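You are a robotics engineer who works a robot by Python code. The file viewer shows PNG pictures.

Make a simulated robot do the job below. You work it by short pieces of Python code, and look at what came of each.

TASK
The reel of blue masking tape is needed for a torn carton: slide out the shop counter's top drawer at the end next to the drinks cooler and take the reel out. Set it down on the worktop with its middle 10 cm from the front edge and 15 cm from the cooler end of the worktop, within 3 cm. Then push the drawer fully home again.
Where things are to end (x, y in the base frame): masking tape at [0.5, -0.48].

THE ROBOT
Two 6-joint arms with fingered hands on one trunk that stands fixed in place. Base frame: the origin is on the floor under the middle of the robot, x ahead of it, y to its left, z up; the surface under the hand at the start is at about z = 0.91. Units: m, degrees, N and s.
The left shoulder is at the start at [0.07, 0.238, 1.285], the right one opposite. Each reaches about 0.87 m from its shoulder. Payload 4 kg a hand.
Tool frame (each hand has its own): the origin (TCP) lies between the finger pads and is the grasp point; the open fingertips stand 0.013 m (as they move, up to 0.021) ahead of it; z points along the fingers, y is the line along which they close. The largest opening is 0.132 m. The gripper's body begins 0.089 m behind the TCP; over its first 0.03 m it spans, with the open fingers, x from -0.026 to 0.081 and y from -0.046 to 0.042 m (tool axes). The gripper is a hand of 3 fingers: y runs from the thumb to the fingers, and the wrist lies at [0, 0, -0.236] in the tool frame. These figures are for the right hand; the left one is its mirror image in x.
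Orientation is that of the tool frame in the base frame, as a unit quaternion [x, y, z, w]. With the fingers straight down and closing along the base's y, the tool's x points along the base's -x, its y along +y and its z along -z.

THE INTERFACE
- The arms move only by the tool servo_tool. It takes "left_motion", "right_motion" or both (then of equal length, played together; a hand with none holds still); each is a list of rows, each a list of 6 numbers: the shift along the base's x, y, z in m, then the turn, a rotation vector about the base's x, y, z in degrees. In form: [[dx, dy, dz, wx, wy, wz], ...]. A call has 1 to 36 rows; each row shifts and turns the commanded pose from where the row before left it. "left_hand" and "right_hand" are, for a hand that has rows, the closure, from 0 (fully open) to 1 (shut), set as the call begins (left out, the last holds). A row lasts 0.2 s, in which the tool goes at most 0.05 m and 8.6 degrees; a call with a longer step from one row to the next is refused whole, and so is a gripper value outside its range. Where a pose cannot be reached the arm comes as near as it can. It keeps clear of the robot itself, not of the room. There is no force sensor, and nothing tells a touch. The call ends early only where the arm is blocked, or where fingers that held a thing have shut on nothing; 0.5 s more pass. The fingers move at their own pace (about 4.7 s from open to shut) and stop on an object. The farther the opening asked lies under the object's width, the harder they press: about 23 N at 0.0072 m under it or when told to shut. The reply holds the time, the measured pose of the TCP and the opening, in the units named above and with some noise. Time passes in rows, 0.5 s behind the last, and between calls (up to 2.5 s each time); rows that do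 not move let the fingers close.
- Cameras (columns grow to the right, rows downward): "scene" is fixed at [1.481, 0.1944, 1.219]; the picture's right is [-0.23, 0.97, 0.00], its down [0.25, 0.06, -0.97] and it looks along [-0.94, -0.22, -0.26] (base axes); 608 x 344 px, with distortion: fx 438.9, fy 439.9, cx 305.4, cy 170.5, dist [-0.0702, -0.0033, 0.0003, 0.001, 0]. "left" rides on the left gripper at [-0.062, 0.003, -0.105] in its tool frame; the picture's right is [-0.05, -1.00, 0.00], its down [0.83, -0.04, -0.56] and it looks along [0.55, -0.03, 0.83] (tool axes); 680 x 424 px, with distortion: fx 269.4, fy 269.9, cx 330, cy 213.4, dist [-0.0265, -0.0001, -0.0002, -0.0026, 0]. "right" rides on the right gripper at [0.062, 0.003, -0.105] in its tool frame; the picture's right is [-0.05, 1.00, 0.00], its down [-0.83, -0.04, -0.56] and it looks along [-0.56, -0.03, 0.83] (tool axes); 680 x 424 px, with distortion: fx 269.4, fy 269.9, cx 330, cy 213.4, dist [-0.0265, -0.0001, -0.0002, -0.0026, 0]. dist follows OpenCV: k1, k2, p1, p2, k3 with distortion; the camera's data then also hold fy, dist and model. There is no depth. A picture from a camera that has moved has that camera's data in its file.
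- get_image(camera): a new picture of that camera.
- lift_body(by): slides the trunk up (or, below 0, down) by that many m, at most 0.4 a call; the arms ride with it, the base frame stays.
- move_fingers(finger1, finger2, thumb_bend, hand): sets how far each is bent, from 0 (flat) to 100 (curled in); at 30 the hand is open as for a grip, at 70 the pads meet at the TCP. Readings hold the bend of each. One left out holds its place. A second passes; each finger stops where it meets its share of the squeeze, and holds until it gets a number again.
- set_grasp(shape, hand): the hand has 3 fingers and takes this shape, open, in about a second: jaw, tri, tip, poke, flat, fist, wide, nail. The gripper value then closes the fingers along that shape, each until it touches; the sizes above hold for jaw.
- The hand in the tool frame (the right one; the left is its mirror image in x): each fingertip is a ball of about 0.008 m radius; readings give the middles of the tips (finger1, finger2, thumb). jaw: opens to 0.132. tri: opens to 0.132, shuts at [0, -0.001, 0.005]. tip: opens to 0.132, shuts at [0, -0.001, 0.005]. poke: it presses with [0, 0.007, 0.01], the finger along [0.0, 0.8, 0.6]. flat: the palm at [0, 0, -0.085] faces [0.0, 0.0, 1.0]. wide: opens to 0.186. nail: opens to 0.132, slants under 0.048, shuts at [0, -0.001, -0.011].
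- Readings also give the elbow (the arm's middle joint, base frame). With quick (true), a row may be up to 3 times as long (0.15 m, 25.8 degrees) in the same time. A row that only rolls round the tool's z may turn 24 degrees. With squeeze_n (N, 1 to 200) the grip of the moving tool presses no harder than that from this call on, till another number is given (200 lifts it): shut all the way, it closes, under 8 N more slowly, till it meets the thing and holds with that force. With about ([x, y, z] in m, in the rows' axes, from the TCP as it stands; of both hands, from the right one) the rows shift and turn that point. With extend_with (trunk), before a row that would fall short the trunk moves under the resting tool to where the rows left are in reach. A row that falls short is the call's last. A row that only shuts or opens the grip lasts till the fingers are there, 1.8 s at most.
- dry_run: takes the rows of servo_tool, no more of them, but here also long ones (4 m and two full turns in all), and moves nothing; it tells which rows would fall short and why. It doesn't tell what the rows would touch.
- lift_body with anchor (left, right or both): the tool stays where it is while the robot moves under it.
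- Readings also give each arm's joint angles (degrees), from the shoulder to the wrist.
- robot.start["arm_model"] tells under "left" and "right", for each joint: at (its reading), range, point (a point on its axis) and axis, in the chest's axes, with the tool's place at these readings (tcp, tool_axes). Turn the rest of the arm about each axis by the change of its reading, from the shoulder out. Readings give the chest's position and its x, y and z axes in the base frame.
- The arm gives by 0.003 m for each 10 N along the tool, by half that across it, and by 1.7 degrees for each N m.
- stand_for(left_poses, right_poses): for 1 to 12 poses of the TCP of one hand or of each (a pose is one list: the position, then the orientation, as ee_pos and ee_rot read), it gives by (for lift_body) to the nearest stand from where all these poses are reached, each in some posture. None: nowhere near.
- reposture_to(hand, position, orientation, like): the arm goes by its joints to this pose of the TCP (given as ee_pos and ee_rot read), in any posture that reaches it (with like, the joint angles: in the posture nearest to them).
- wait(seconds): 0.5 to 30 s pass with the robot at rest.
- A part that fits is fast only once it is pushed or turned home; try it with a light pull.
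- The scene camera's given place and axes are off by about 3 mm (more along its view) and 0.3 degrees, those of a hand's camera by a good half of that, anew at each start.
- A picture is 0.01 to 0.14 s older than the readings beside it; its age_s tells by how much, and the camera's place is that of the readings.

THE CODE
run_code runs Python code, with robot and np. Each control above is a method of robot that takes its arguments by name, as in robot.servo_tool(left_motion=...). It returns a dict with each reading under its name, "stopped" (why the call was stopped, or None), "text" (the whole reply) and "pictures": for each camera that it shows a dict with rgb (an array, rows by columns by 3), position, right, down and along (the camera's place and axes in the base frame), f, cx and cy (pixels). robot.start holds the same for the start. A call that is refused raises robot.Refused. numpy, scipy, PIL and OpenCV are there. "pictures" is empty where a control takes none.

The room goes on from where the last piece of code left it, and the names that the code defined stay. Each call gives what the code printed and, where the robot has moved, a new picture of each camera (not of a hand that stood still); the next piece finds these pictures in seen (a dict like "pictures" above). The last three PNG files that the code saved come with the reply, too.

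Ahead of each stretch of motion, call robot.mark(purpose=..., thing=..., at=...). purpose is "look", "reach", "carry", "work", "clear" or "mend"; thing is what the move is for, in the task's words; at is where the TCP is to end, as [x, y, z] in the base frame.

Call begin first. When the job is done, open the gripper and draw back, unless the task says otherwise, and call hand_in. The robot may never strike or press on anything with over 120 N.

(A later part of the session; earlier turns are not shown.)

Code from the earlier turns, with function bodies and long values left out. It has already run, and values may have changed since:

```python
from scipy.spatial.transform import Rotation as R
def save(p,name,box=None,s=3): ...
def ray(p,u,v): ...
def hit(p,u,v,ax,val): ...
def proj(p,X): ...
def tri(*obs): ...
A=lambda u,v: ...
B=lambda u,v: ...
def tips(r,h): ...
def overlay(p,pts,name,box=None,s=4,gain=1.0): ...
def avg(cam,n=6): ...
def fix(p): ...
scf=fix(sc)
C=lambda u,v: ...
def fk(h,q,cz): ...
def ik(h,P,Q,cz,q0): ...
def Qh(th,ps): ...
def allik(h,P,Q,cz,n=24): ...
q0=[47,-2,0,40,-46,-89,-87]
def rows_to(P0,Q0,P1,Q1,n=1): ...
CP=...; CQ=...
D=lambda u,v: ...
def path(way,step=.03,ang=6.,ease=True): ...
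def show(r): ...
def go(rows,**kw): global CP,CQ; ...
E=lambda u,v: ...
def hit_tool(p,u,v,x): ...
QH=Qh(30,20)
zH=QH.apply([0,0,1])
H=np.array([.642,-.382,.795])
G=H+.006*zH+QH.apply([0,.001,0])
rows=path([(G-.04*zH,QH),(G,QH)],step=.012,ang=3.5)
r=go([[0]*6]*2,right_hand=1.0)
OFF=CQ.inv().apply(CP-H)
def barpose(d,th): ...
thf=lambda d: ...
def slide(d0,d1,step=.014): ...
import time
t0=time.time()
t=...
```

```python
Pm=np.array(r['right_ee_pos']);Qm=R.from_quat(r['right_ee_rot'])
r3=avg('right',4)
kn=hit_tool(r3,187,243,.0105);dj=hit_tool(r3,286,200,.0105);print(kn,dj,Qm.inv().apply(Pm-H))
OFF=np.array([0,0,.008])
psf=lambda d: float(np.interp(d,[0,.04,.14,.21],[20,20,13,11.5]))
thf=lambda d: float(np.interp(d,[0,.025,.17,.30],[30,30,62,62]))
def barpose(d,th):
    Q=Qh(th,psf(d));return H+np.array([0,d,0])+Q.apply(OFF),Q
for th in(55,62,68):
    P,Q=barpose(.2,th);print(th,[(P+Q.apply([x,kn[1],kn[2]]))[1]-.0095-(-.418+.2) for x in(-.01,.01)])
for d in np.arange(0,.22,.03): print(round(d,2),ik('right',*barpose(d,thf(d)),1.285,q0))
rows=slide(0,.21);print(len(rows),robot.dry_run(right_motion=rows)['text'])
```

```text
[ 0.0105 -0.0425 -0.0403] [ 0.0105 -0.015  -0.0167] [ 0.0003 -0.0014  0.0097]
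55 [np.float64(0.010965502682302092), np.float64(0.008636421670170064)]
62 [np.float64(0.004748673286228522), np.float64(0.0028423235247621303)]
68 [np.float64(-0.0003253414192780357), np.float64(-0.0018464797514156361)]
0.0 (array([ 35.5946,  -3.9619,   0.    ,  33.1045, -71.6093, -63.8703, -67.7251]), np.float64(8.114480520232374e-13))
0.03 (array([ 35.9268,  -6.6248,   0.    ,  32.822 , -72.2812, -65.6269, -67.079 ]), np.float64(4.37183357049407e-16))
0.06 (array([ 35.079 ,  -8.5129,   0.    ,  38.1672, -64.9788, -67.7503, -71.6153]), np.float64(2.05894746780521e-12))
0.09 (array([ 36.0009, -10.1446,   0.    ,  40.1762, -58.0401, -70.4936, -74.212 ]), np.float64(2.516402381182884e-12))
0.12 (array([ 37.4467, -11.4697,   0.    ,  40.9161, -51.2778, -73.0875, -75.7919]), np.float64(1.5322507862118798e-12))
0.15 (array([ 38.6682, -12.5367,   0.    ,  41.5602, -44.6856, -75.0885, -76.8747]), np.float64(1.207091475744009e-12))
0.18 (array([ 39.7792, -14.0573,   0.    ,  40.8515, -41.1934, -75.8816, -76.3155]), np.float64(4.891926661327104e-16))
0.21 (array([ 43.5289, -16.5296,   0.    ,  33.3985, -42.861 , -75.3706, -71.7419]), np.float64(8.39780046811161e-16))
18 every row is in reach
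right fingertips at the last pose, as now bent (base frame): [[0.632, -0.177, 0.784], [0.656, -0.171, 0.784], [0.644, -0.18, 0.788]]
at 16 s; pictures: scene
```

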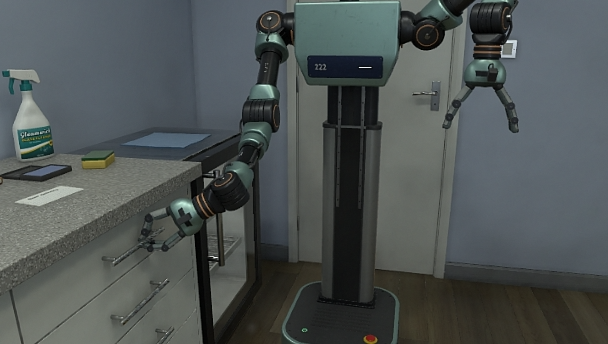

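```python
thf=lambda d: float(np.interp(d,[0,.025,.17,.30],[30,30,60,60]))
psf=lambda d: float(np.interp(d,[0,.04,.14,.21],[20,20,13,11]))
rows=slide(0,.21,.011)
t=robot.dry_run(right_motion=rows)['text'];print(len(rows),t)
if t.startswith('every'):
    robot.mark(purpose='work',thing='top drawer',at=barpose(.21,60)[0].tolist())
    r=go(rows)
    s3=fix(avg('scene',6))
    overlay(s3,[[.778,-.382+.21,.795]],'b.png',(40,130,340,344),4,1.4)
```

```text
23 every row is in reach
right fingertips at the last pose, as now bent (base frame): [[0.632, -0.177, 0.784], [0.656, -0.172, 0.784], [0.644, -0.181, 0.789]]
{'stopped': None, 'clock': 21.3, 'right_ee_pos': [0.6424, -0.1795, 0.7862], 'right_ee_rot': [-0.027, 0.962, -0.258, 0.091], 'right_grip_width': 0.0, 'right_shape': 'jaw', 'right_bend': [73.0, 72.0, 72.0], 'right_fingertips': [[0.0117, 0.0009, 0.002], [-0.012, 0.0029, 0.0036], [0.0001, -0.0019, 0.0014]], 'right_joint angles': [44.0, -16.7, 0.0, 32.2, -44.9, -76.0, -71.0], 'right_elbow': [0.3062, -0.1464, 1.0842], "right joints allow a turn about the tool's z of": [240.0, -100.0], 'chest position': [0.0036, 0.0002, 1.2856]}
cmd [ 0.6435 -0.1759  0.7882] err [-0.0011 -0.0036 -0.002 ] [-0.0534  0.2432  0.1895]
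at 21 s; pictures: scene, right, b.png
```

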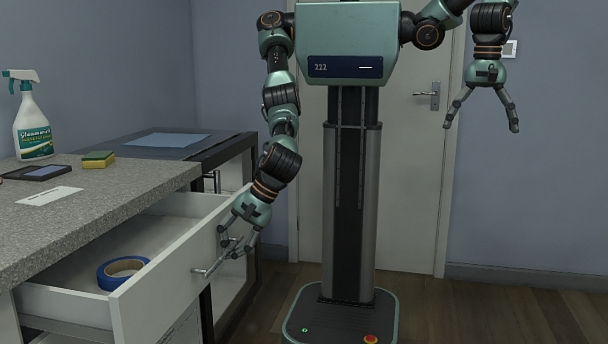

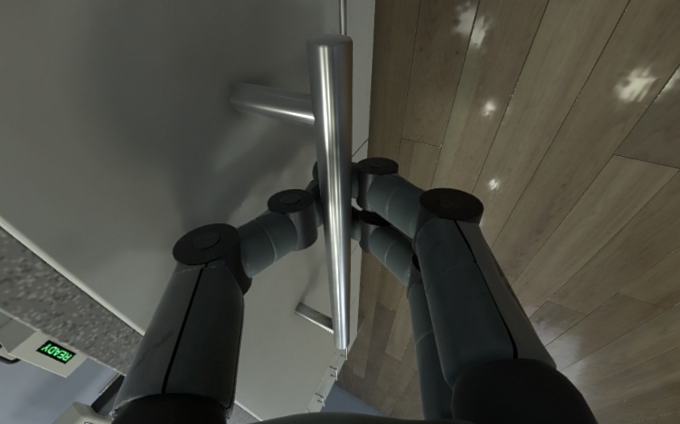

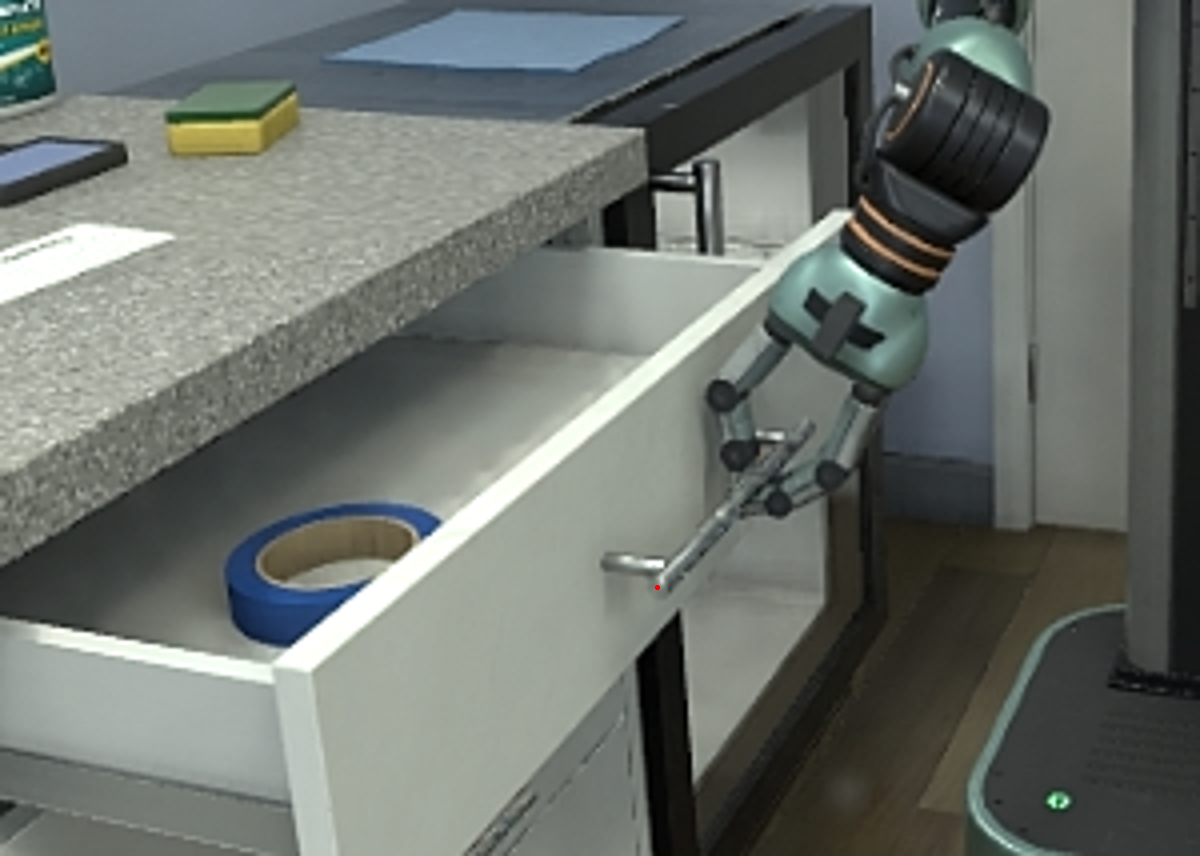

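```python
F=lambda u,v:(40+(u+.5)/4-.5,130+(v+.5)/4-.5)
print('front top',hit(s3,*F(310,671),1,-.208),hit(s3,*F(275,664),2,.866),hit(s3,*F(835,211),2,.866))
for x in(.39,.40,.41): print('floor',hit(s3,*F(640,353),0,x),hit(s3,*F(410,336),0,x),'side top',hit(s3,*F(740,266),0,x))
inner=[(257,567),(275,540),(310,523),(355,516),(395,520),(417,537),(275,586),(320,592),(360,583)]
outer=[(226,567),(245,540),(290,515),(360,502),(415,507),(437,518),(245,595),(300,605)]
def circ(P):
    P=np.array(P)[:,:2];s=np.linalg.lstsq(np.c_[2*P,np.ones(len(P))],(P**2).sum(1),rcond=None)[0]
    rad=np.sqrt(s[2]+s[0]**2+s[1]**2);return s[:2],round(rad,4),round(np.std(np.linalg.norm(P-s[:2],axis=1)),4)
for z in(.76,.77,.78,.79):
    print(z,circ([hit(s3,*F(*a),2,z) for a in inner]),circ([hit(s3,*F(*a),2,z) for a in outer]))
overlay(s3,[],'a.png',(85,245,165,305),12,1.5)
```

```text
front top [ 0.9896 -0.208   0.8672] [ 0.9873 -0.2253  0.866 ] [ 0.3789 -0.2238  0.866 ]
floor [ 0.39   -0.3748  0.7507] [ 0.39   -0.567   0.7461] side top [ 0.39   -0.2924  0.824 ]
floor [ 0.4    -0.3696  0.755 ] [ 0.4    -0.56    0.7504] side top [ 0.4    -0.2879  0.8276]
floor [ 0.41   -0.3644  0.7593] [ 0.41   -0.553   0.7548] side top [ 0.41   -0.2835  0.8312]
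0.76 (array([ 0.7289, -0.3922]), np.float64(0.0437), np.float64(0.001)) (array([ 0.7271, -0.3932]), np.float64(0.0597), np.float64(0.001))
0.77 (array([ 0.7453, -0.3794]), np.float64(0.0427), np.float64(0.001)) (array([ 0.7435, -0.3804]), np.float64(0.0584), np.float64(0.001))
0.78 (array([ 0.7617, -0.3666]), np.float64(0.0418), np.float64(0.001)) (array([ 0.7599, -0.3676]), np.float64(0.0571), np.float64(0.001))
0.79 (array([ 0.7781, -0.3538]), np.float64(0.0408), np.float64(0.001)) (array([ 0.7764, -0.3548]), np.float64(0.0558), np.float64(0.001))
at 21 s; pictures: a.png
```

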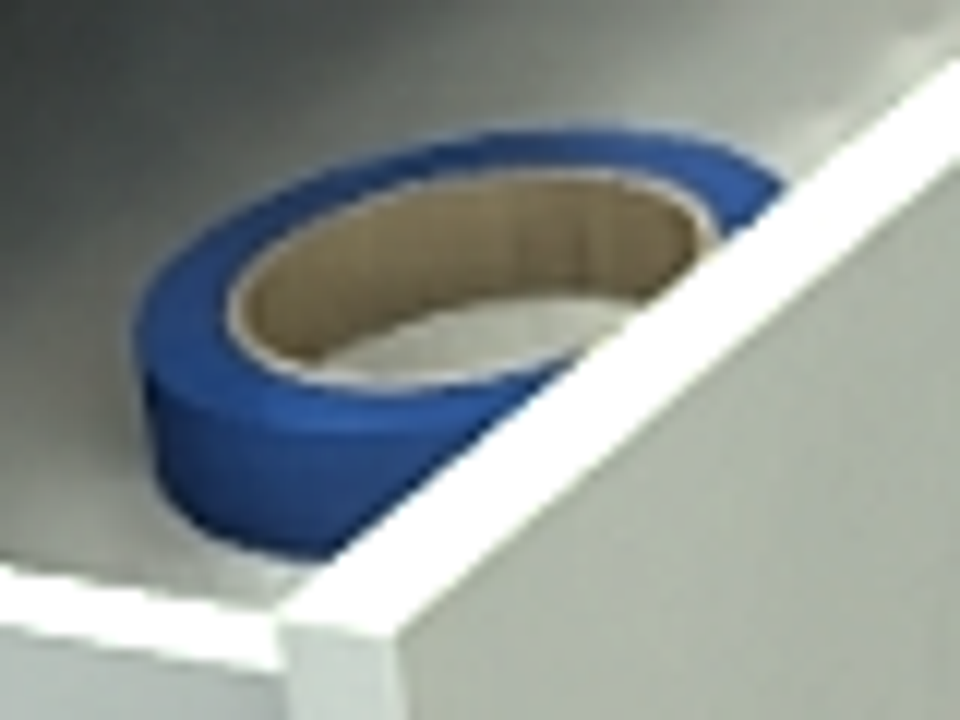

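```python
np.set_printoptions(precision=3)
print('cooler top',[hit(scf,*A(1030,126),1,y) for y in(-.42,-.45,-.48)],[hit(scf,*A(820,232),0,x) for x in(.25,.3)])
for cz in(1.2,1.17,1.14):
    print('cz',cz)
    for d,th,ps in[(.25,62,6),(.26,62,6),(.26,62,4),(.26,62,2)]:
        Q=Qh(th,ps);P=H+[0,d,0]+Q.apply(OFF);q,e=ik('right',P,Q,cz,q0);print('  pull',d,th,ps,q.round(1),round(e,4))
    for ps in(20,25):
      for P in([.755,-.275,.768],[.72,-.25,.96],[.6,-.38,.96],[.5,-.432,.925]):
        q,e=ik('right',np.array(P),Qh(90,ps),cz,q0);print('  tape',ps,P,q.round(0),round(e,4),fk('right',q,cz)[2][3])
for d,th,ps in[(.25,62,6),(.26,62,6),(.26,62,4),(.26,62,2)]:
    Q=Qh(th,ps);P=H+[0,d,0]+Q.apply(OFF)
    print(d,th,ps,robot.stand_for(right_poses=[list(P)+list(Q.as_quat())])['text'])
```

```text
cooler top [array([-0.262, -0.42 ,  0.891]), array([-0.347, -0.45 ,  0.875]), array([-0.432, -0.48 ,  0.859])] [array([ 0.25 , -0.417,  0.896]), array([ 0.3  , -0.392,  0.909])]
cz 1.2
  pull 0.25 62 6 [ 50.  -21.    0.   36.6 -41.8 -90.8 -74.6] 0.0
  pull 0.26 62 6 [ 51.5 -21.8   0.   33.6 -41.8 -90.2 -72.9] 0.0
  pull 0.26 62 4 [ 55.8 -21.2   0.   26.2 -39.5 -89.7 -70.4] 0.0
  pull 0.26 62 2 [ 64.3 -20.5   0.   10.8 -35.8 -85.6 -65.7] 0.0008
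  tape 20 [0.755, -0.275, 0.768] [ 65.   3.   0.  11.   3. -56. -94.] 0.0016 [ 0.373 -0.256  1.094]
  tape 20 [0.72, -0.25, 0.96] [  56.    1.    0.   65.    1. -101.  -91.] 0.0 [ 0.353 -0.246  1.047]
  tape 20 [0.6, -0.38, 0.96] [  37.   26.    0.   96.   27. -112.  -87.] 0.0 [ 0.267 -0.38   0.99 ]
  tape 20 [0.5, -0.432, 0.925] [ 11.  59.   0. 113.  58. -93. -71.] 0.0 [ 0.131 -0.511  1.042]
  tape 25 [0.755, -0.275, 0.768] [ 53.   4.   0.  34.   4. -62. -93.] 0.0 [ 0.342 -0.258  1.03 ]
  tape 25 [0.72, -0.25, 0.96] [ 52.   2.   0.  72.   1. -98. -90.] 0.0 [ 0.34  -0.246  1.026]
  tape 25 [0.6, -0.38, 0.96] [  33.   29.    0.  100.   30. -107.  -85.] 0.0 [ 0.248 -0.393  0.982]
  tape 25 [0.5, -0.432, 0.925] [  3.  68.   0. 116.  61. -79. -66.] 0.0 [ 0.106 -0.535  1.083]
cz 1.17
  pull 0.25 62 6 [ 49.3 -21.8   0.   43.1 -42.7 -95.5 -78.2] 0.0
  pull 0.26 62 6 [ 50.4 -22.6   0.   40.8 -42.8 -95.1 -76.7] 0.0
  pull 0.26 62 4 [ 53.6 -22.    0.   35.5 -40.8 -95.4 -74.9] 0.0
  pull 0.26 62 2 [ 57.5 -21.4   0.   28.6 -38.5 -95.  -72.6] 0.0
  tape 20 [0.755, -0.275, 0.768] [ 59.   3.   0.  28.   3. -67. -93.] 0.0 [ 0.361 -0.257  1.034]
  tape 20 [0.72, -0.25, 0.96] [  59.    1.    0.   65.    1. -104.  -91.] 0.0 [ 0.36  -0.246  1.032]
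  tape 20 [0.6, -0.38, 0.96] [  40.   27.    0.   96.   29. -115.  -87.] 0.003 [ 0.278 -0.383  0.972]
  tape 20 [0.5, -0.432, 0.925] [ 15.  60.   0. 113.  60. -96. -70.] 0.0 [ 0.14  -0.516  1.024]
  tape 25 [0.755, -0.275, 0.768] [ 51.   4.   0.  42.   4. -68. -93.] 0.0 [ 0.339 -0.258  0.995]
  tape 25 [0.72, -0.25, 0.96] [  55.    2.    0.   72.    1. -102.  -91.] 0.0 [ 0.349 -0.246  1.01 ]
  tape 25 [0.6, -0.38, 0.96] [  37.   29.    0.  100.   31. -111.  -85.] 0.0 [ 0.263 -0.393  0.965]
  tape 25 [0.5, -0.432, 0.925] [  6.  71.   0. 117.  65. -81. -64.] 0.0 [ 0.111 -0.541  1.071]
cz 1.14
  pull 0.25 62 6 [ 49.6 -22.5   0.   47.9 -43.5 -99.5 -81.3] 0.0
  pull 0.26 62 6 [ 51.1 -23.    0.   45.  -42.9 -99.2 -79.7] 0.0019
  pull 0.26 62 4 [ 53.3 -22.7   0.   41.3 -41.8 -99.9 -78.2] 0.0
  pull 0.26 62 2 [  56.4  -22.1    0.    35.9  -39.7 -100.1  -76.3] 0.0
  tape 20 [0.755, -0.275, 0.768] [ 58.   4.   0.  36.   3. -74. -93.] 0.0 [ 0.358 -0.258  0.998]
  tape 20 [0.72, -0.25, 0.96] [  62.    1.    0.   64.    1. -106.  -91.] 0.0 [ 0.368 -0.246  1.019]
  tape 20 [0.6, -0.38, 0.96] [  42.   29.    0.   97.   32. -115.  -85.] 0.014 [ 0.28  -0.394  0.953]
  tape 20 [0.5, -0.432, 0.925] [  19.   60.    0.  113.   62. -101.  -69.] 0.0 [ 0.151 -0.517  1.002]
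  tape 25 [0.755, -0.275, 0.768] [ 51.   4.   0.  47.   4. -73. -93.] 0.0 [ 0.339 -0.259  0.965]
  tape 25 [0.72, -0.25, 0.96] [  58.    2.    0.   71.    1. -105.  -91.] 0.0 [ 0.358 -0.246  0.997]
  tape 25 [0.6, -0.38, 0.96] [  41.   29.    0.  100.   31. -115.  -85.] 0.0 [ 0.277 -0.392  0.949]
  tape 25 [0.5, -0.432, 0.925] [ 10.  73.   0. 117.  68. -85. -64.] 0.0 [ 0.117 -0.543  1.051]
0.25 62 6 by: None
0.26 62 6 by: None
0.26 62 4 by: None
0.26 62 2 by: None
at 21 s; pictures: scene
```

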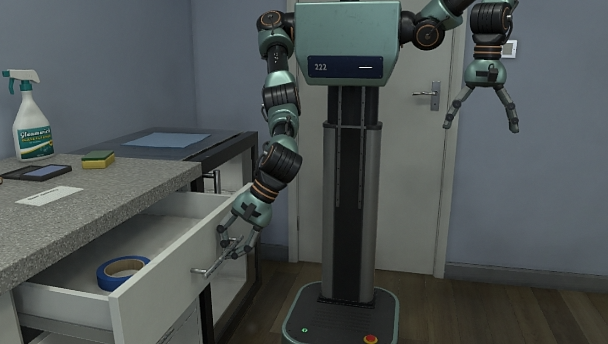

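```python
for dz in(.08,.11,.14):
  for ps in(4,2,0,-1):
    best=None
    for d in(.23,.24,.25,.255,.26,.265,.27):
        Q=Qh(62,ps);P=H+[0,d,0]+Q.apply(OFF)
        t=robot.dry_run(right_motion=rows_to(CP,CQ,P+[0,0,dz],Q))['text'].split('\n')[0]
        if t.startswith('every'): best=(d,ik('right',P,Q,1.285-dz,q0))
        else: break
    print(dz,ps,best,t[35:110])
for d,th,ps in[(.21,62,6),(.22,62,4),(.23,62,2),(.24,62,0),(.25,62,0)]:
    Q=Qh(th,ps);P=H+[0,d,0]+Q.apply(OFF)
    print(d,th,ps,robot.stand_for(right_poses=[list(P)+list(Q.as_quat())])['text'])
for ps in(20,25,30):print(robot.stand_for(right_poses=[[.755,-.28,.768]+list(Qh(90,ps).as_quat())])['text'])
```

```text
0.08 4 None (row 1: the arm would meet the robot's body; short by 0.057 m and 5.0 degre
0.08 2 (0.25, (array([ 61.238, -19.677,   0.   ,  15.739, -36.528, -86.934, -67.741]), np.float64(5.007143322488591e-13))) (row 1: the arm would meet the robot's body; short by 0.052 m and 6.0 degre
0.08 0 (0.24, (array([ 64.147, -18.5  ,   0.   ,  10.759, -34.572, -85.976, -67.244]), np.float64(0.0020809356345477723))) (row 1: the arm is stretched; short by 0.008 m and 1.0 degrees; no clear po
0.08 -1 (0.23, (array([ 64.301, -17.541,   0.   ,  10.759, -33.914, -86.428, -68.12 ]), np.float64(0.002394655958884226))) (row 1: joint 3 at its end (1 is at the shoulder); short by 0.011 m and 1.0
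0.11 4 None (row 1: the arm would meet the robot's body; short by 0.097 m and 6.0 degre
0.11 2 None (row 1: the arm would meet the robot's body; short by 0.089 m and 7.0 degre
0.11 0 (0.24, (array([ 58.657, -19.223,   0.   ,  26.384, -36.591, -94.985, -73.209]), np.float64(4.722149385941102e-16))) (row 1: the arm would meet the robot's body; short by 0.084 m and 8.0 degre
0.11 -1 (0.255, (array([ 66.914, -19.949,   0.   ,  10.759, -33.563, -90.038, -67.398]), np.float64(0.0016932637322333774))) (row 1: the arm is stretched; short by 0.01 m and 1.0 degrees; another post
0.14 4 None (row 1: the arm would meet the robot's body; short by 0.129 m and 7.0 degre
0.14 2 None (row 1: the arm would meet the robot's body; short by 0.126 m and 8.0 degre
0.14 0 None (row 1: the arm would meet the robot's body; short by 0.117 m and 9.0 degre
0.14 -1 None (row 1: the arm would meet the robot's body; short by 0.108 m and 9.0 degre
0.21 62 6 by: None
0.22 62 4 by: None
0.23 62 2 by: None
0.24 62 0 by: None
0.25 62 0 by: None
by: -0.3
by: -0.3
by: -0.3
at 21 s; pictures: scene
```

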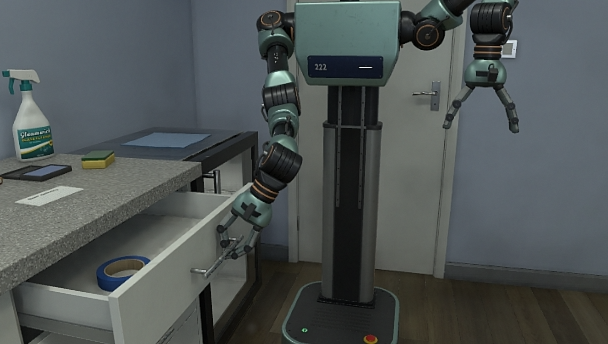

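```python
OFF=np.array([0,0,.011])
for th in(62,64):
 for ps in(10,9,8,7):
    best=None
    for d in np.arange(.22,.26,.004):
        Q=Qh(th,ps);P=H+[0,d,0]+Q.apply(OFF)
        t=robot.dry_run(right_motion=rows_to(CP,CQ,P,Q,4))['text'].split('\n')[0]
        q,e=ik('right',P,Q,1.285,q0)
        if t.startswith('every') and e<.0005: best=(round(d,3),q)
        else: break
    print(th,ps,best,t[35:110])
r4=avg('right',4)
overlay(r4,[[x,y+.209,.795] for x in(.58,.6,.76,.78) for y in(-.382,)]+[[x,-.418+.209,.795] for x in(.6,.76)],'a.png',(150,0,520,424),3,1.4)
```

```text
62 10 (np.float64(0.232), array([ 53.635, -17.628,   0.   ,  14.015, -42.454, -71.093, -63.353])) 
62 9 (np.float64(0.224), array([ 55.568, -16.821,   0.   ,  10.757, -41.396, -70.425, -63.037])) 
62 8 None 
62 7 None 
64 10 (np.float64(0.244), array([ 53.715, -18.121,   0.   ,  14.38 , -40.711, -70.864, -63.54 ])) 
64 9 (np.float64(0.236), array([ 55.846, -17.305,   0.   ,  10.758, -39.608, -70.07 , -63.142])) 
64 8 (np.float64(0.224), array([ 56.099, -16.214,   0.   ,  10.758, -38.518, -70.535, -64.334])) 
64 7 None
at 21 s; pictures: scene, a.png
```

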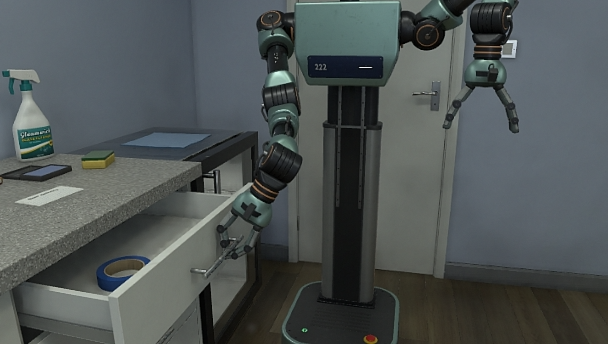

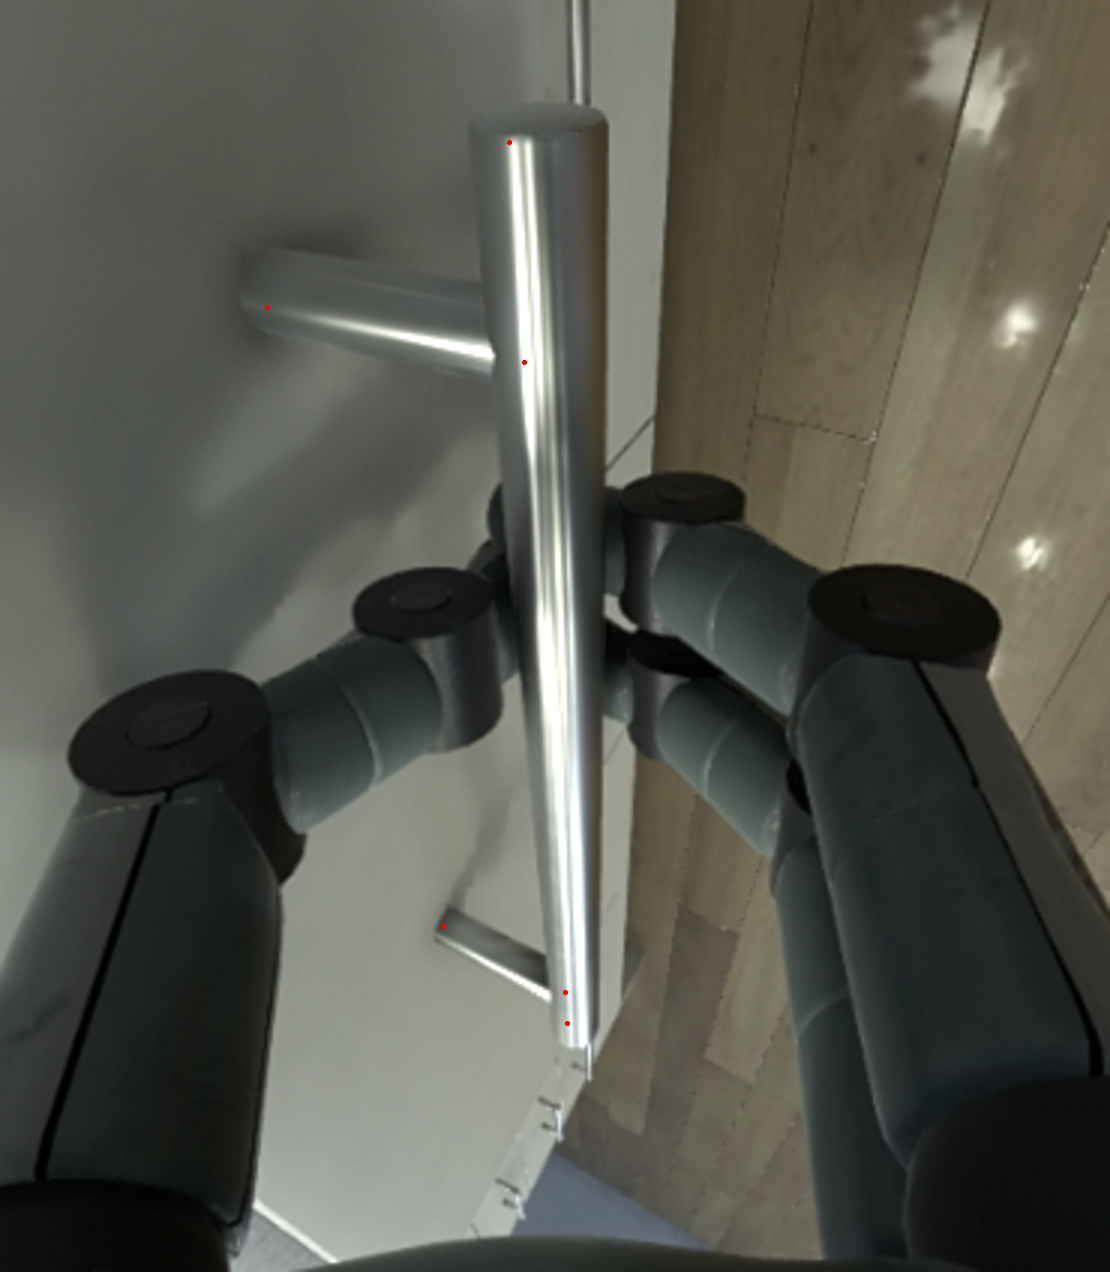

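```python
for th in(62,64):
 for ps in(12,11,10,9):
    best=None
    for d in np.arange(.225,.28,.005):
        Q=Qh(th,ps);P=H+[0,d,0]+Q.apply(OFF)
        rows=rows_to(CP,CQ,P,Q,4)+[[.002,.003,.011,0,0,0]]*2
        t=robot.dry_run(right_motion=rows)['text'].split('\n')[0]
        q,e=ik('right',P,Q,1.285,q0)
        if t.startswith('every'): best=(round(d,3),q.round(1),round(e,4))
        else: break
    print(th,ps,best,t[28:130])
```

```text
62 12 None  row 4, 5, 6 (row 4: the arm would meet the robot's body; short by 0.003 m and 1.0 degrees; no clear p
62 11 None  row 5, 6 (row 5: the arm would meet the robot's body; short by 0.008 m and 0.0 degrees; no clear post
62 10 None  row 6 (row 6: the arm would meet the robot's body; short by 0.009 m and 0.0 degrees; no clear posture
62 9 (np.float64(0.235), array([ 55.5, -17.7,   0. ,  10.8, -41.8, -70.5, -62.3]), np.float64(0.0025))  row 4 (row 4: the arm is stretched; short by 0.004 m and 0.0 degrees; another posture of the arm reac
64 12 None  row 4, 5, 6 (row 4: the arm would meet the robot's body; short by 0.003 m and 1.0 degrees; no clear p
64 11 None  row 5, 6 (row 5: the arm would meet the robot's body; short by 0.008 m and 0.0 degrees; no clear post
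64 10 None  row 6 (row 6: the arm would meet the robot's body; short by 0.009 m and 0.0 degrees; no clear posture
64 9 (np.float64(0.23), array([ 51.9, -16.9,   0. ,  18.4, -39.6, -72.7, -66.3]), np.float64(0.0))  row 6 (row 6: the arm would meet the robot's body; short by 0.004 m and 0.0 degrees; another posture
at 21 s; pictures: scene
```

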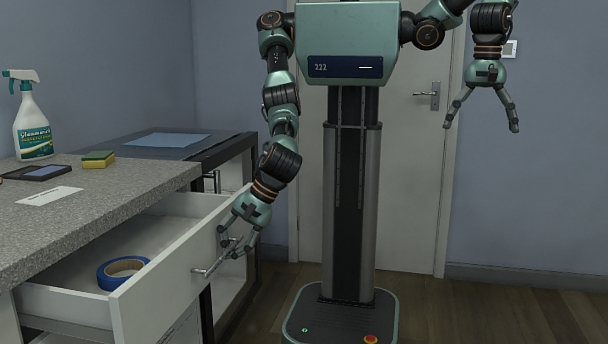

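```python
for th in(62,64):
 for ps in(11,10.5,10,9.5):
    best=None
    for d in np.arange(.225,.28,.005):
        Q=Qh(th,ps);P=H+[0,d,0]+Q.apply(OFF)
        P2=P+[.012,.006,.024]
        rows=rows_to(CP,CQ,P,Q,4)+rows_to(P,Q,P2,Q,2)+rows_to(P2,Q,[.70,-.155,.90],Qh(75,14),4)
        t=robot.dry_run(right_motion=rows)['text'].split('\n')[0]
        q,e=ik('right',P,Q,1.285,q0)
        if t.startswith('every'): best=(round(d,3),q.round(1),round(e,4))
        else: break
    print(th,ps,best,t[28:130])
```

```text
62 11 (np.float64(0.225), array([ 47.4, -17.4,   0. ,  25.6, -43.1, -73.7, -67.9]), np.float64(0.0))  row 5 (row 5: the arm would meet the robot's body; short by 0.008 m and 0.0 degrees; another posture 
62 10.5 (np.float64(0.245), array([ 55.1, -18.7,   0. ,  10.8, -43.2, -69.8, -61.1]), np.float64(0.0015))  row 7 (row 7: the arm would meet the robot's body; short by 0.004 m and 1.0 degrees; another posture 
62 10 (np.float64(0.245), array([ 55.2, -18.6,   0. ,  10.8, -42.8, -70. , -61.3]), np.float64(0.0026))  row 4 (row 4: the arm is stretched; short by 0.007 m and 0.0 degrees; another posture of the arm reac
62 9.5 (np.float64(0.24), array([ 55.4, -18.2,   0. ,  10.8, -42.3, -70.3, -61.8]), np.float64(0.0025))  row 4 (row 4: the arm is stretched; short by 0.005 m and 0.0 degrees; another posture of the arm reac
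64 11 (np.float64(0.225), array([ 45.5, -17. ,   0. ,  30. , -40.9, -74.5, -70.3]), np.float64(0.0))  row 5 (row 5: the arm would meet the robot's body; short by 0.009 m and 0.0 degrees; another posture 
64 10.5 (np.float64(0.235), array([ 48.4, -17.6,   0. ,  24.5, -41. , -73.5, -67.7]), np.float64(0.0))  row 5 (row 5: the arm would meet the robot's body; short by 0.009 m and 0.0 degrees; another posture 
64 10 (np.float64(0.255), array([ 55.5, -19. ,   0. ,  10.8, -41. , -69.6, -61.5]), np.float64(0.0021))  row 4, 7, 8, 9, 10 (row 4: the arm is stretched; short by 0.007 m and 0.0 degrees; another posture of
64 9.5 (np.float64(0.25), array([ 55.7, -18.5,   0. ,  10.8, -40.5, -69.8, -62. ]), np.float64(0.0021))  row 6, 7, 8, 9, 10 (row 6: the arm is stretched; short by 0.014 m and 0.0 degrees; another posture of
at 21 s; pictures: scene
```

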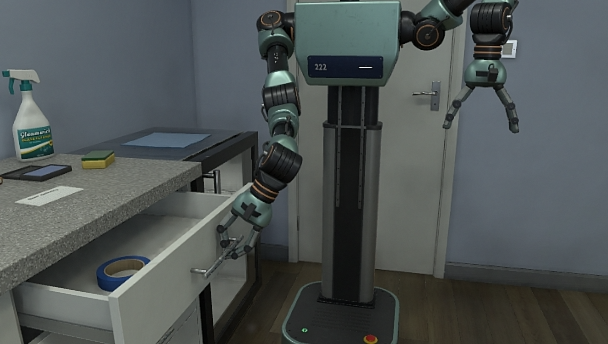

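```python
Q=Qh(63,10);P=H+[0,.24,0]+Q.apply(OFF)
rows=path([(P,Q)],step=.01)
t=robot.dry_run(right_motion=rows)['text'];print(len(rows),t)
if t.startswith('every'):
    robot.mark(purpose='work',thing='top drawer',at=P.tolist())
    r=go(rows)
    s4=fix(avg('scene',6));r4=avg('right',4)
    overlay(s4,[[.778,-.382+.24,.795]],'b.png',(40,130,340,344),4,1.4)
    overlay(r4,[[x,-.382+.24,.795] for x in(.58,.6,.76,.78)]+[[x,-.418+.24,.795] for x in(.6,.76)],'a.png',(150,0,520,424),3,1.4)
```

```text
5 every row is in reach
right fingertips at the last pose, as now bent (base frame): [[0.632, -0.148, 0.782], [0.656, -0.145, 0.783], [0.644, -0.15, 0.785]]
{'stopped': None, 'clock': 22.6, 'right_ee_pos': [0.6423, -0.15, 0.7839], 'right_ee_rot': [-0.019, 0.969, -0.233, 0.083], 'right_grip_width': 0.0, 'right_shape': 'jaw', 'right_bend': [73.0, 73.0, 72.0], 'right_fingertips': [[0.0117, 0.0009, 0.002], [-0.0123, 0.0019, 0.0032], [0.0001, -0.0019, 0.0014]], 'right_joint angles': [49.7, -18.0, 0.0, 22.1, -41.9, -74.0, -66.3], 'right_elbow': [0.3236, -0.1346, 1.112], "right joints allow a turn about the tool's z of": [230.0, -100.0], 'chest position': [0.0021, 0.0015, 1.2837]}
cmd [ 0.644 -0.147  0.785] err [-0.002 -0.003 -0.001] [-0.031  0.16  -0.201]
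at 23 s; pictures: scene, right, b.png, a.png
```

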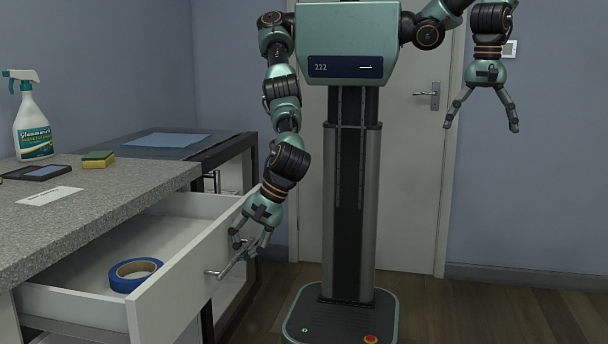

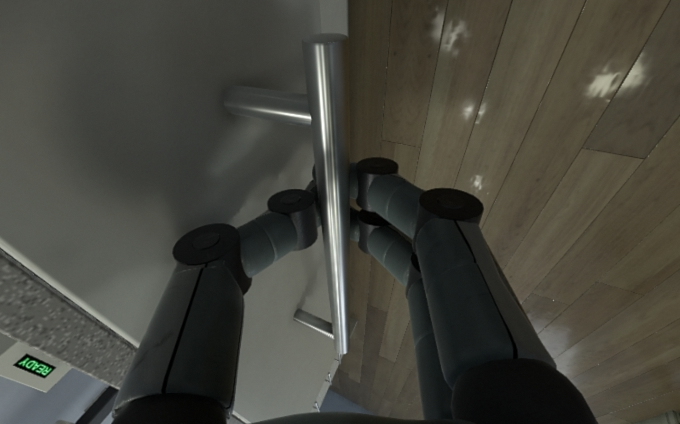

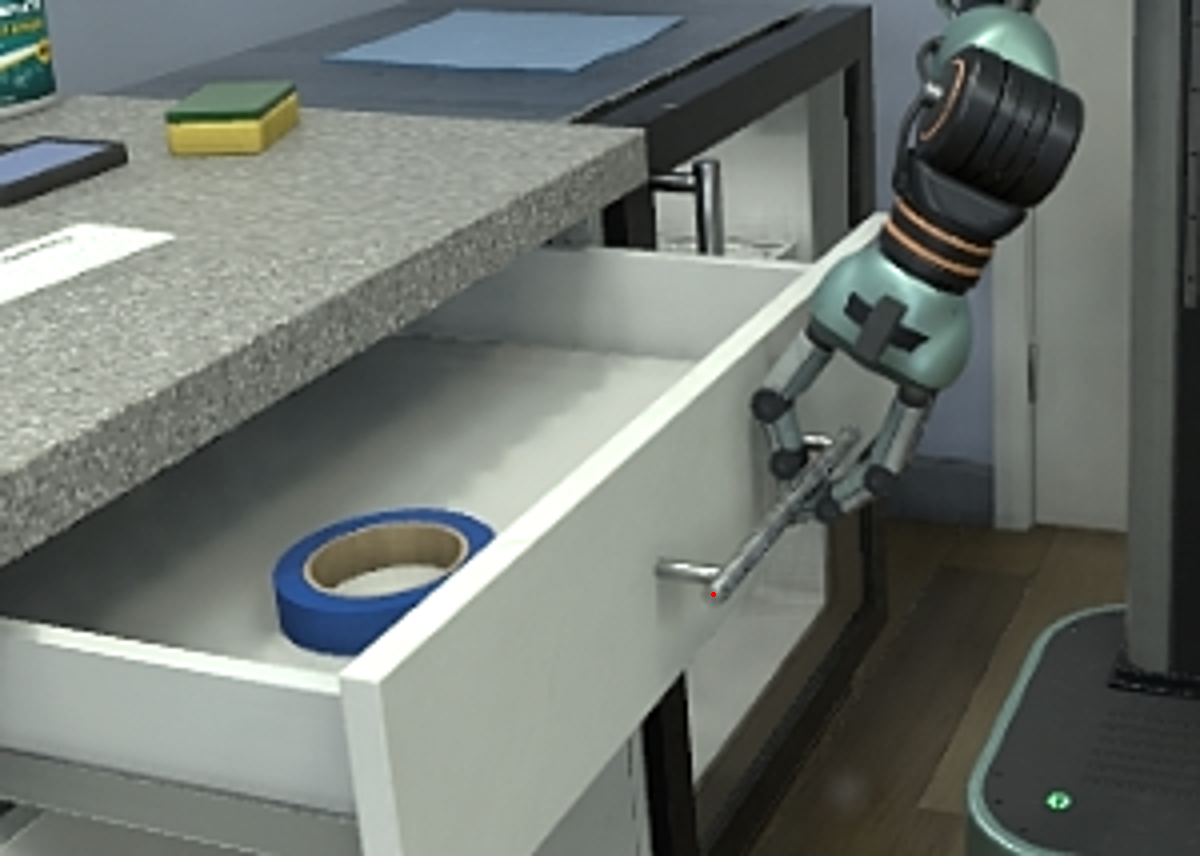

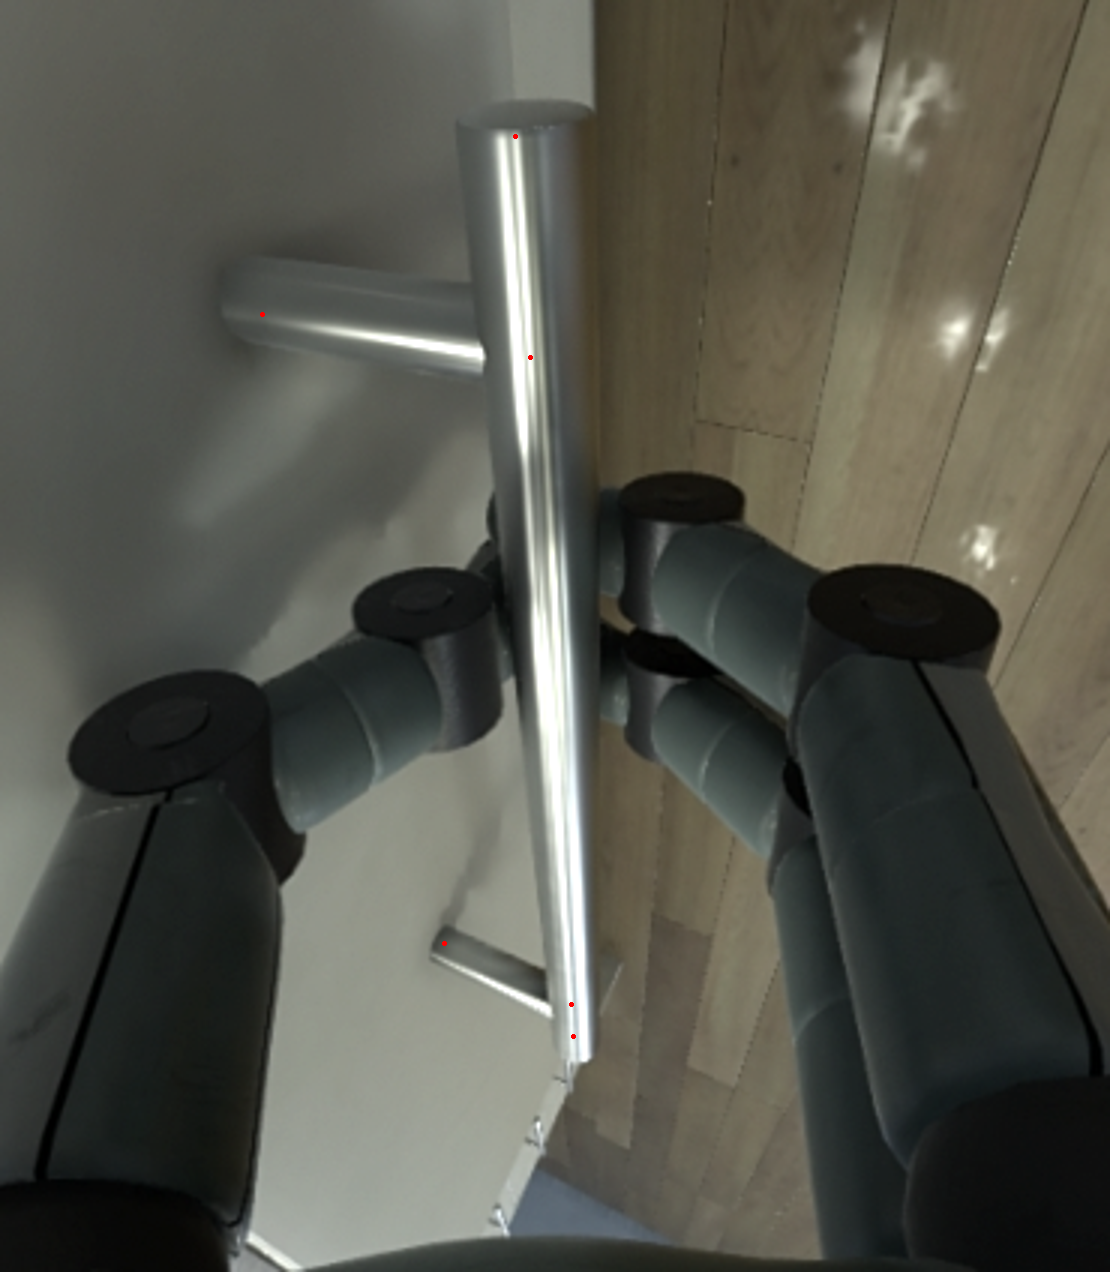

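```python
QT=Qh(90,21)
way=[(CP+[.012,.006,.024],Qh(63,10)),([.692,-.138,.872],Qh(69,12)),([.712,-.165,.907],Qh(76,15)),([.755,-.292,.915],QT)]
rows=path(way,step=.02,ang=4)
t=robot.dry_run(right_motion=rows)['text'];print(len(rows),t)
P,Q=CP,CQ
for w in rows:
    P=P+w[:3];Q=R.from_rotvec(w[3:],degrees=True)*Q
    print(P,'thumb',(P+Q.apply([0,-.021,.004]))[1:],'kn',(P+Q.apply([0,-.048,-.044]))[1:],ik('right',P,Q,1.285,q0)[0].round(0))
```

```text
17 every row is in reach
right fingertips at the last pose, as now bent (base frame): [[0.745, -0.292, 0.909], [0.767, -0.291, 0.917], [0.756, -0.295, 0.913]]
[ 0.647 -0.145  0.791] thumb [-0.166  0.797] kn [-0.168  0.851] [ 56. -18.   0.  11. -41. -70. -62.]
[ 0.652 -0.142  0.802] thumb [-0.163  0.808] kn [-0.165  0.862] [ 57. -18.   0.  11. -41. -71. -63.]
[ 0.661 -0.14   0.818] thumb [-0.161  0.824] kn [-0.164  0.878] [ 58. -18.   0.  13. -39. -73. -65.]
[ 0.67  -0.139  0.835] thumb [-0.16  0.84] kn [-0.165  0.894] [ 56. -18.   0.  21. -38. -76. -69.]
[ 0.68  -0.138  0.852] thumb [-0.159  0.856] kn [-0.166  0.91 ] [ 56. -18.   0.  24. -36. -78. -71.]
[ 0.689 -0.138  0.868] thumb [-0.159  0.872] kn [-0.167  0.925] [ 57. -17.   0.  26. -33. -79. -73.]
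[ 0.698 -0.141  0.884] thumb [-0.162  0.887] kn [-0.172  0.94 ] [ 56. -17.   0.  32. -31. -81. -76.]
[ 0.706 -0.153  0.9  ] thumb [-0.174  0.902] kn [-0.187  0.954] [ 54. -15.   0.  38. -27. -83. -80.]
[ 0.713 -0.167  0.907] thumb [-0.188  0.909] kn [-0.203  0.96 ] [ 53. -13.   0.  42. -23. -83. -82.]
[ 0.72  -0.18   0.909] thumb [-0.202  0.91 ] kn [-0.219  0.961] [ 53. -10.   0.  43. -20. -83. -84.]
[ 0.726 -0.195  0.911] thumb [-0.216  0.911] kn [-0.235  0.961] [ 54.  -8.   0.  44. -16. -82. -85.]
[ 0.733 -0.212  0.913] thumb [-0.233  0.912] kn [-0.253  0.961] [ 54.  -6.   0.  44. -12. -81. -87.]
[ 0.739 -0.229  0.914] thumb [-0.251  0.912] kn [-0.273  0.96 ] [ 54.  -3.   0.  43.  -8. -79. -88.]
[ 0.745 -0.249  0.914] thumb [-0.27   0.912] kn [-0.294  0.959] [ 55.  -0.   0.  42.  -4. -78. -90.]
[ 0.75  -0.27   0.915] thumb [-0.291  0.912] kn [-0.316  0.958] [ 56.   2.   0.  41.   0. -76. -92.]
[ 0.753 -0.284  0.915] thumb [-0.305  0.911] kn [-0.332  0.957] [ 57.   4.   0.  39.   3. -75. -94.]
[ 0.755 -0.292  0.915] thumb [-0.313  0.911] kn [-0.34   0.956] [ 57.   5.   0.  38.   4. -74. -94.]
at 23 s; pictures: scene
```

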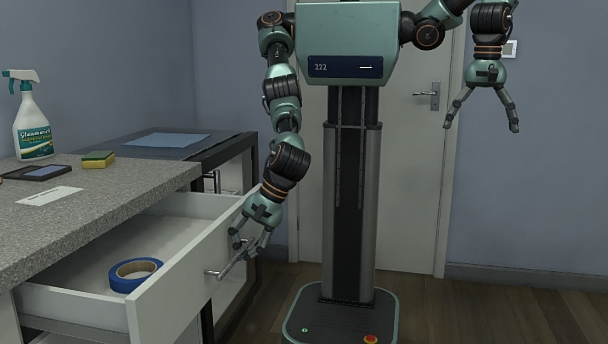

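```python
robot.mark(purpose='clear',thing='handle of the top drawer',at=CP.tolist())
r=go([[0]*6],right_hand=.83)
if r['right_grip_width']>.017:
    robot.mark(purpose='reach',thing='reel of blue masking tape',at=[.755,-.292,.915])
    r=go(rows)
    s5=fix(avg('scene',6));r5=avg('right',4)
    overlay(r5,[],'a.png',None,2,1.3)
```

```text
{'stopped': None, 'clock': 23.9, 'right_ee_pos': [0.6443, -0.1442, 0.7846], 'right_ee_rot': [-0.02, 0.969, -0.233, 0.083], 'right_grip_width': 0.0228, 'right_shape': 'jaw', 'right_bend': [63.0, 63.0, 63.0], 'right_fingertips': [[0.012, 0.0198, 0.0049], [-0.0123, 0.0196, 0.0046], [0.0, -0.0194, 0.0043]], 'right_joint angles': [49.9, -18.4, 0.0, 21.7, -42.0, -73.9, -66.0], 'right_elbow': [0.3199, -0.1353, 1.1124], "right joints allow a turn about the tool's z of": [230.0, -100.0], 'chest position': [0.0033, 0.0018, 1.2841]}
cmd [ 0.644 -0.147  0.785] err [ 0.     0.003 -0.001] [-0.041  0.187 -0.09 ]
{'stopped': None, 'clock': 28.3, 'right_ee_pos': [0.7545, -0.2924, 0.9136], 'right_ee_rot': [0.0, 0.983, -0.001, 0.184], 'right_grip_width': 0.0235, 'right_shape': 'jaw', 'right_bend': [63.0, 63.0, 63.0], 'right_fingertips': [[0.0125, 0.0209, 0.0047], [-0.0123, 0.0196, 0.0046], [0.0, -0.0194, 0.0043]], 'right_joint angles': [55.7, 5.4, 0.0, 40.9, 4.6, -75.4, -94.3], 'right_elbow': [0.3503, -0.2671, 1.1319], "right joints allow a turn about the tool's z of": [260.0, -70.0], 'chest position': [0.0036, 0.0009, 1.2851]}
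cmd [ 0.755 -0.292  0.915] err [-0.001 -0.    -0.001] [-0.113 -0.204 -0.021]
at 28 s; pictures: scene, right, a.png
```

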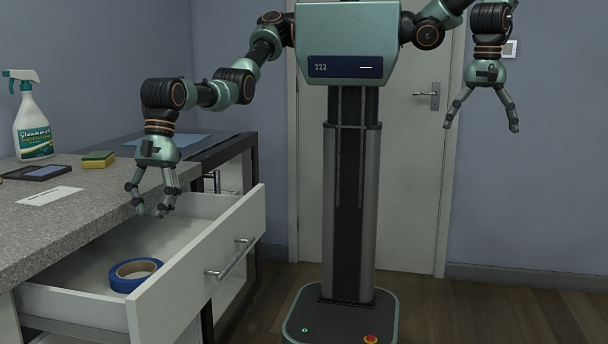

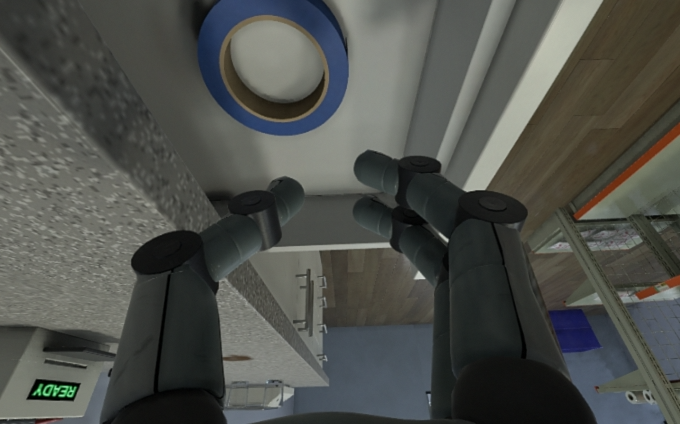

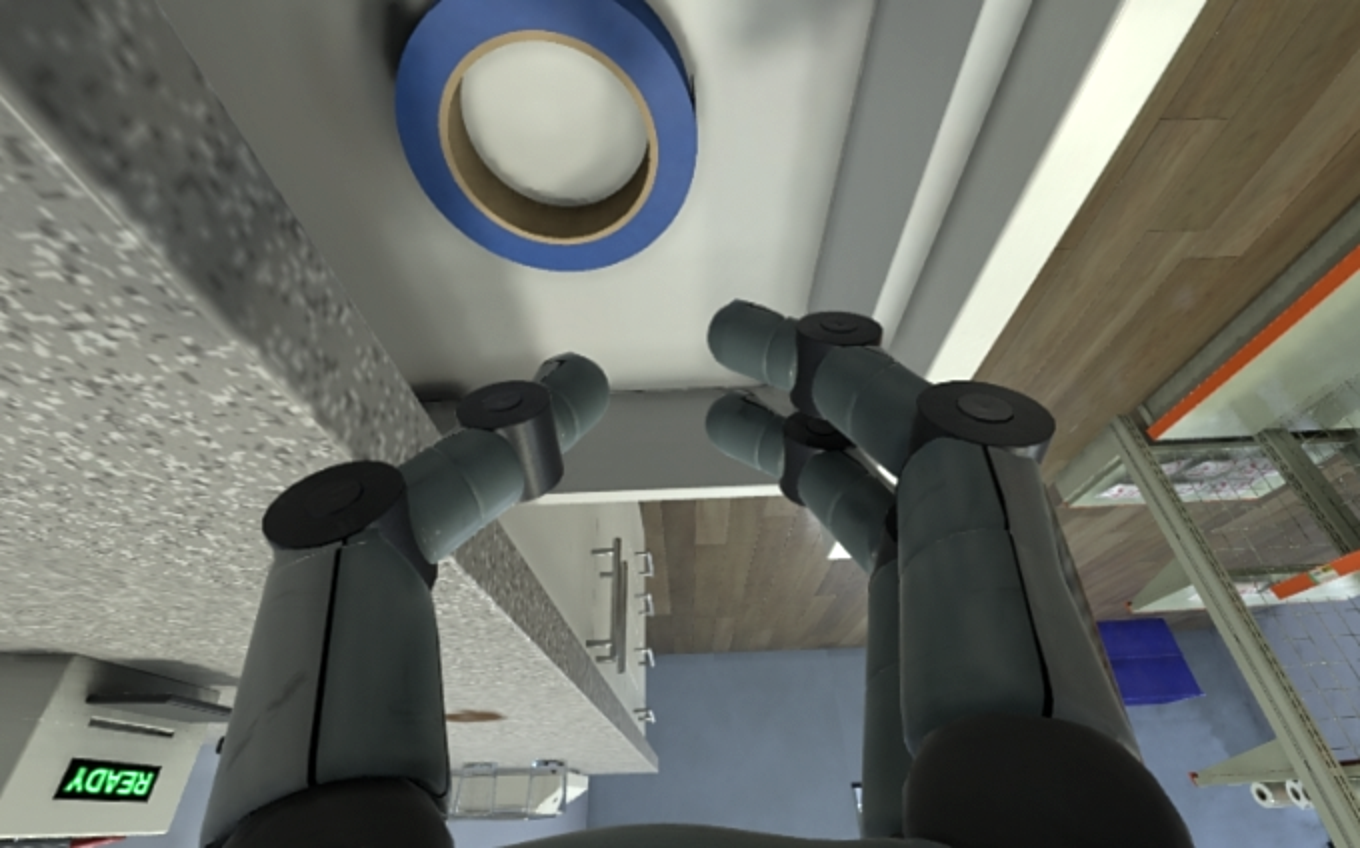

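```python
np.set_printoptions(precision=4)
ho=[(395,100),(410,35),(425,190),(490,250),(568,271),(650,245),(697,140),(680,50)]
hi=[(440,115),(465,56),(535,30),(610,58),(659,155),(630,220),(565,244),(480,207)]
hb=[(462,110),(490,168),(567,205),(625,185)]
so=[(273,577),(295,545),(345,519),(410,507),(465,514),(494,533)]
si=[(304,572),(330,540),(410,521),(455,530),(469,549),(440,582),(365,599),(320,592)]
for z in(.765,.77,.775,.78,.785):
    print(z,circ([hit(r5,*B(*a),2,z) for a in ho]),circ([hit(r5,*B(*a),2,z) for a in hi]),circ([hit(s5,*F(*a),2,z) for a in si]))
for z in(.745,.75,.755,.76): print(z,circ([hit(r5,*B(*a),2,z) for a in hb]))
print('floor/front',hit(r5,*B(877,0),2,.75),hit(r5,*B(808,310),2,.75))
print('inner wall top',hit(r5,*B(985,0),2,.825),hit(r5,*B(1030,0),2,.825),'front top',hit(r5,*B(1125,0),2,.867),hit(r5,*B(1207,0),2,.867))
print('worktop edge',hit(r5,*B(0,92),2,.91),hit(r5,*B(155,0),2,.87))
overlay(s5,list(tips(r,'right')),'b.png',(90,150,220,300),6,1.3)
```

```text
0.765 (array([ 0.7721, -0.3349]), np.float64(0.062), np.float64(0.001)) (array([ 0.7732, -0.3355]), np.float64(0.0448), np.float64(0.0002)) (array([ 0.7367, -0.3546]), np.float64(0.044), np.float64(0.0008))
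0.77 (array([ 0.7695, -0.3339]), np.float64(0.0607), np.float64(0.001)) (array([ 0.7706, -0.3345]), np.float64(0.0438), np.float64(0.0002)) (array([ 0.7449, -0.3485]), np.float64(0.0436), np.float64(0.0008))
0.775 (array([ 0.767 , -0.3328]), np.float64(0.0593), np.float64(0.0009)) (array([ 0.768 , -0.3334]), np.float64(0.0428), np.float64(0.0002)) (array([ 0.7531, -0.3425]), np.float64(0.0431), np.float64(0.0008))
0.78 (array([ 0.7644, -0.3318]), np.float64(0.0579), np.float64(0.0009)) (array([ 0.7654, -0.3324]), np.float64(0.0418), np.float64(0.0002)) (array([ 0.7613, -0.3365]), np.float64(0.0426), np.float64(0.0008))
0.785 (array([ 0.7619, -0.3308]), np.float64(0.0565), np.float64(0.0009)) (array([ 0.7629, -0.3313]), np.float64(0.0408), np.float64(0.0002)) (array([ 0.7695, -0.3304]), np.float64(0.0421), np.float64(0.0008))
0.745 (array([ 0.7692, -0.334 ]), np.float64(0.041), np.float64(0.0001))
0.75 (array([ 0.7669, -0.3331]), np.float64(0.0401), np.float64(0.0001))
0.755 (array([ 0.7646, -0.3322]), np.float64(0.0393), np.float64(0.0001))
0.76 (array([ 0.7623, -0.3313]), np.float64(0.0385), np.float64(0.0001))
floor/front [ 0.7295 -0.2072  0.75  ] [ 0.8825 -0.2068  0.75  ]
inner wall top [ 0.7078 -0.2046  0.825 ] [ 0.7081 -0.1927  0.825 ] front top [ 0.6955 -0.1982  0.867 ] [ 0.6956 -0.1816  0.867 ]
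worktop edge [ 0.6845 -0.3789  0.91  ] [ 0.6858 -0.3798  0.87  ]
at 28 s; pictures: b.png
```

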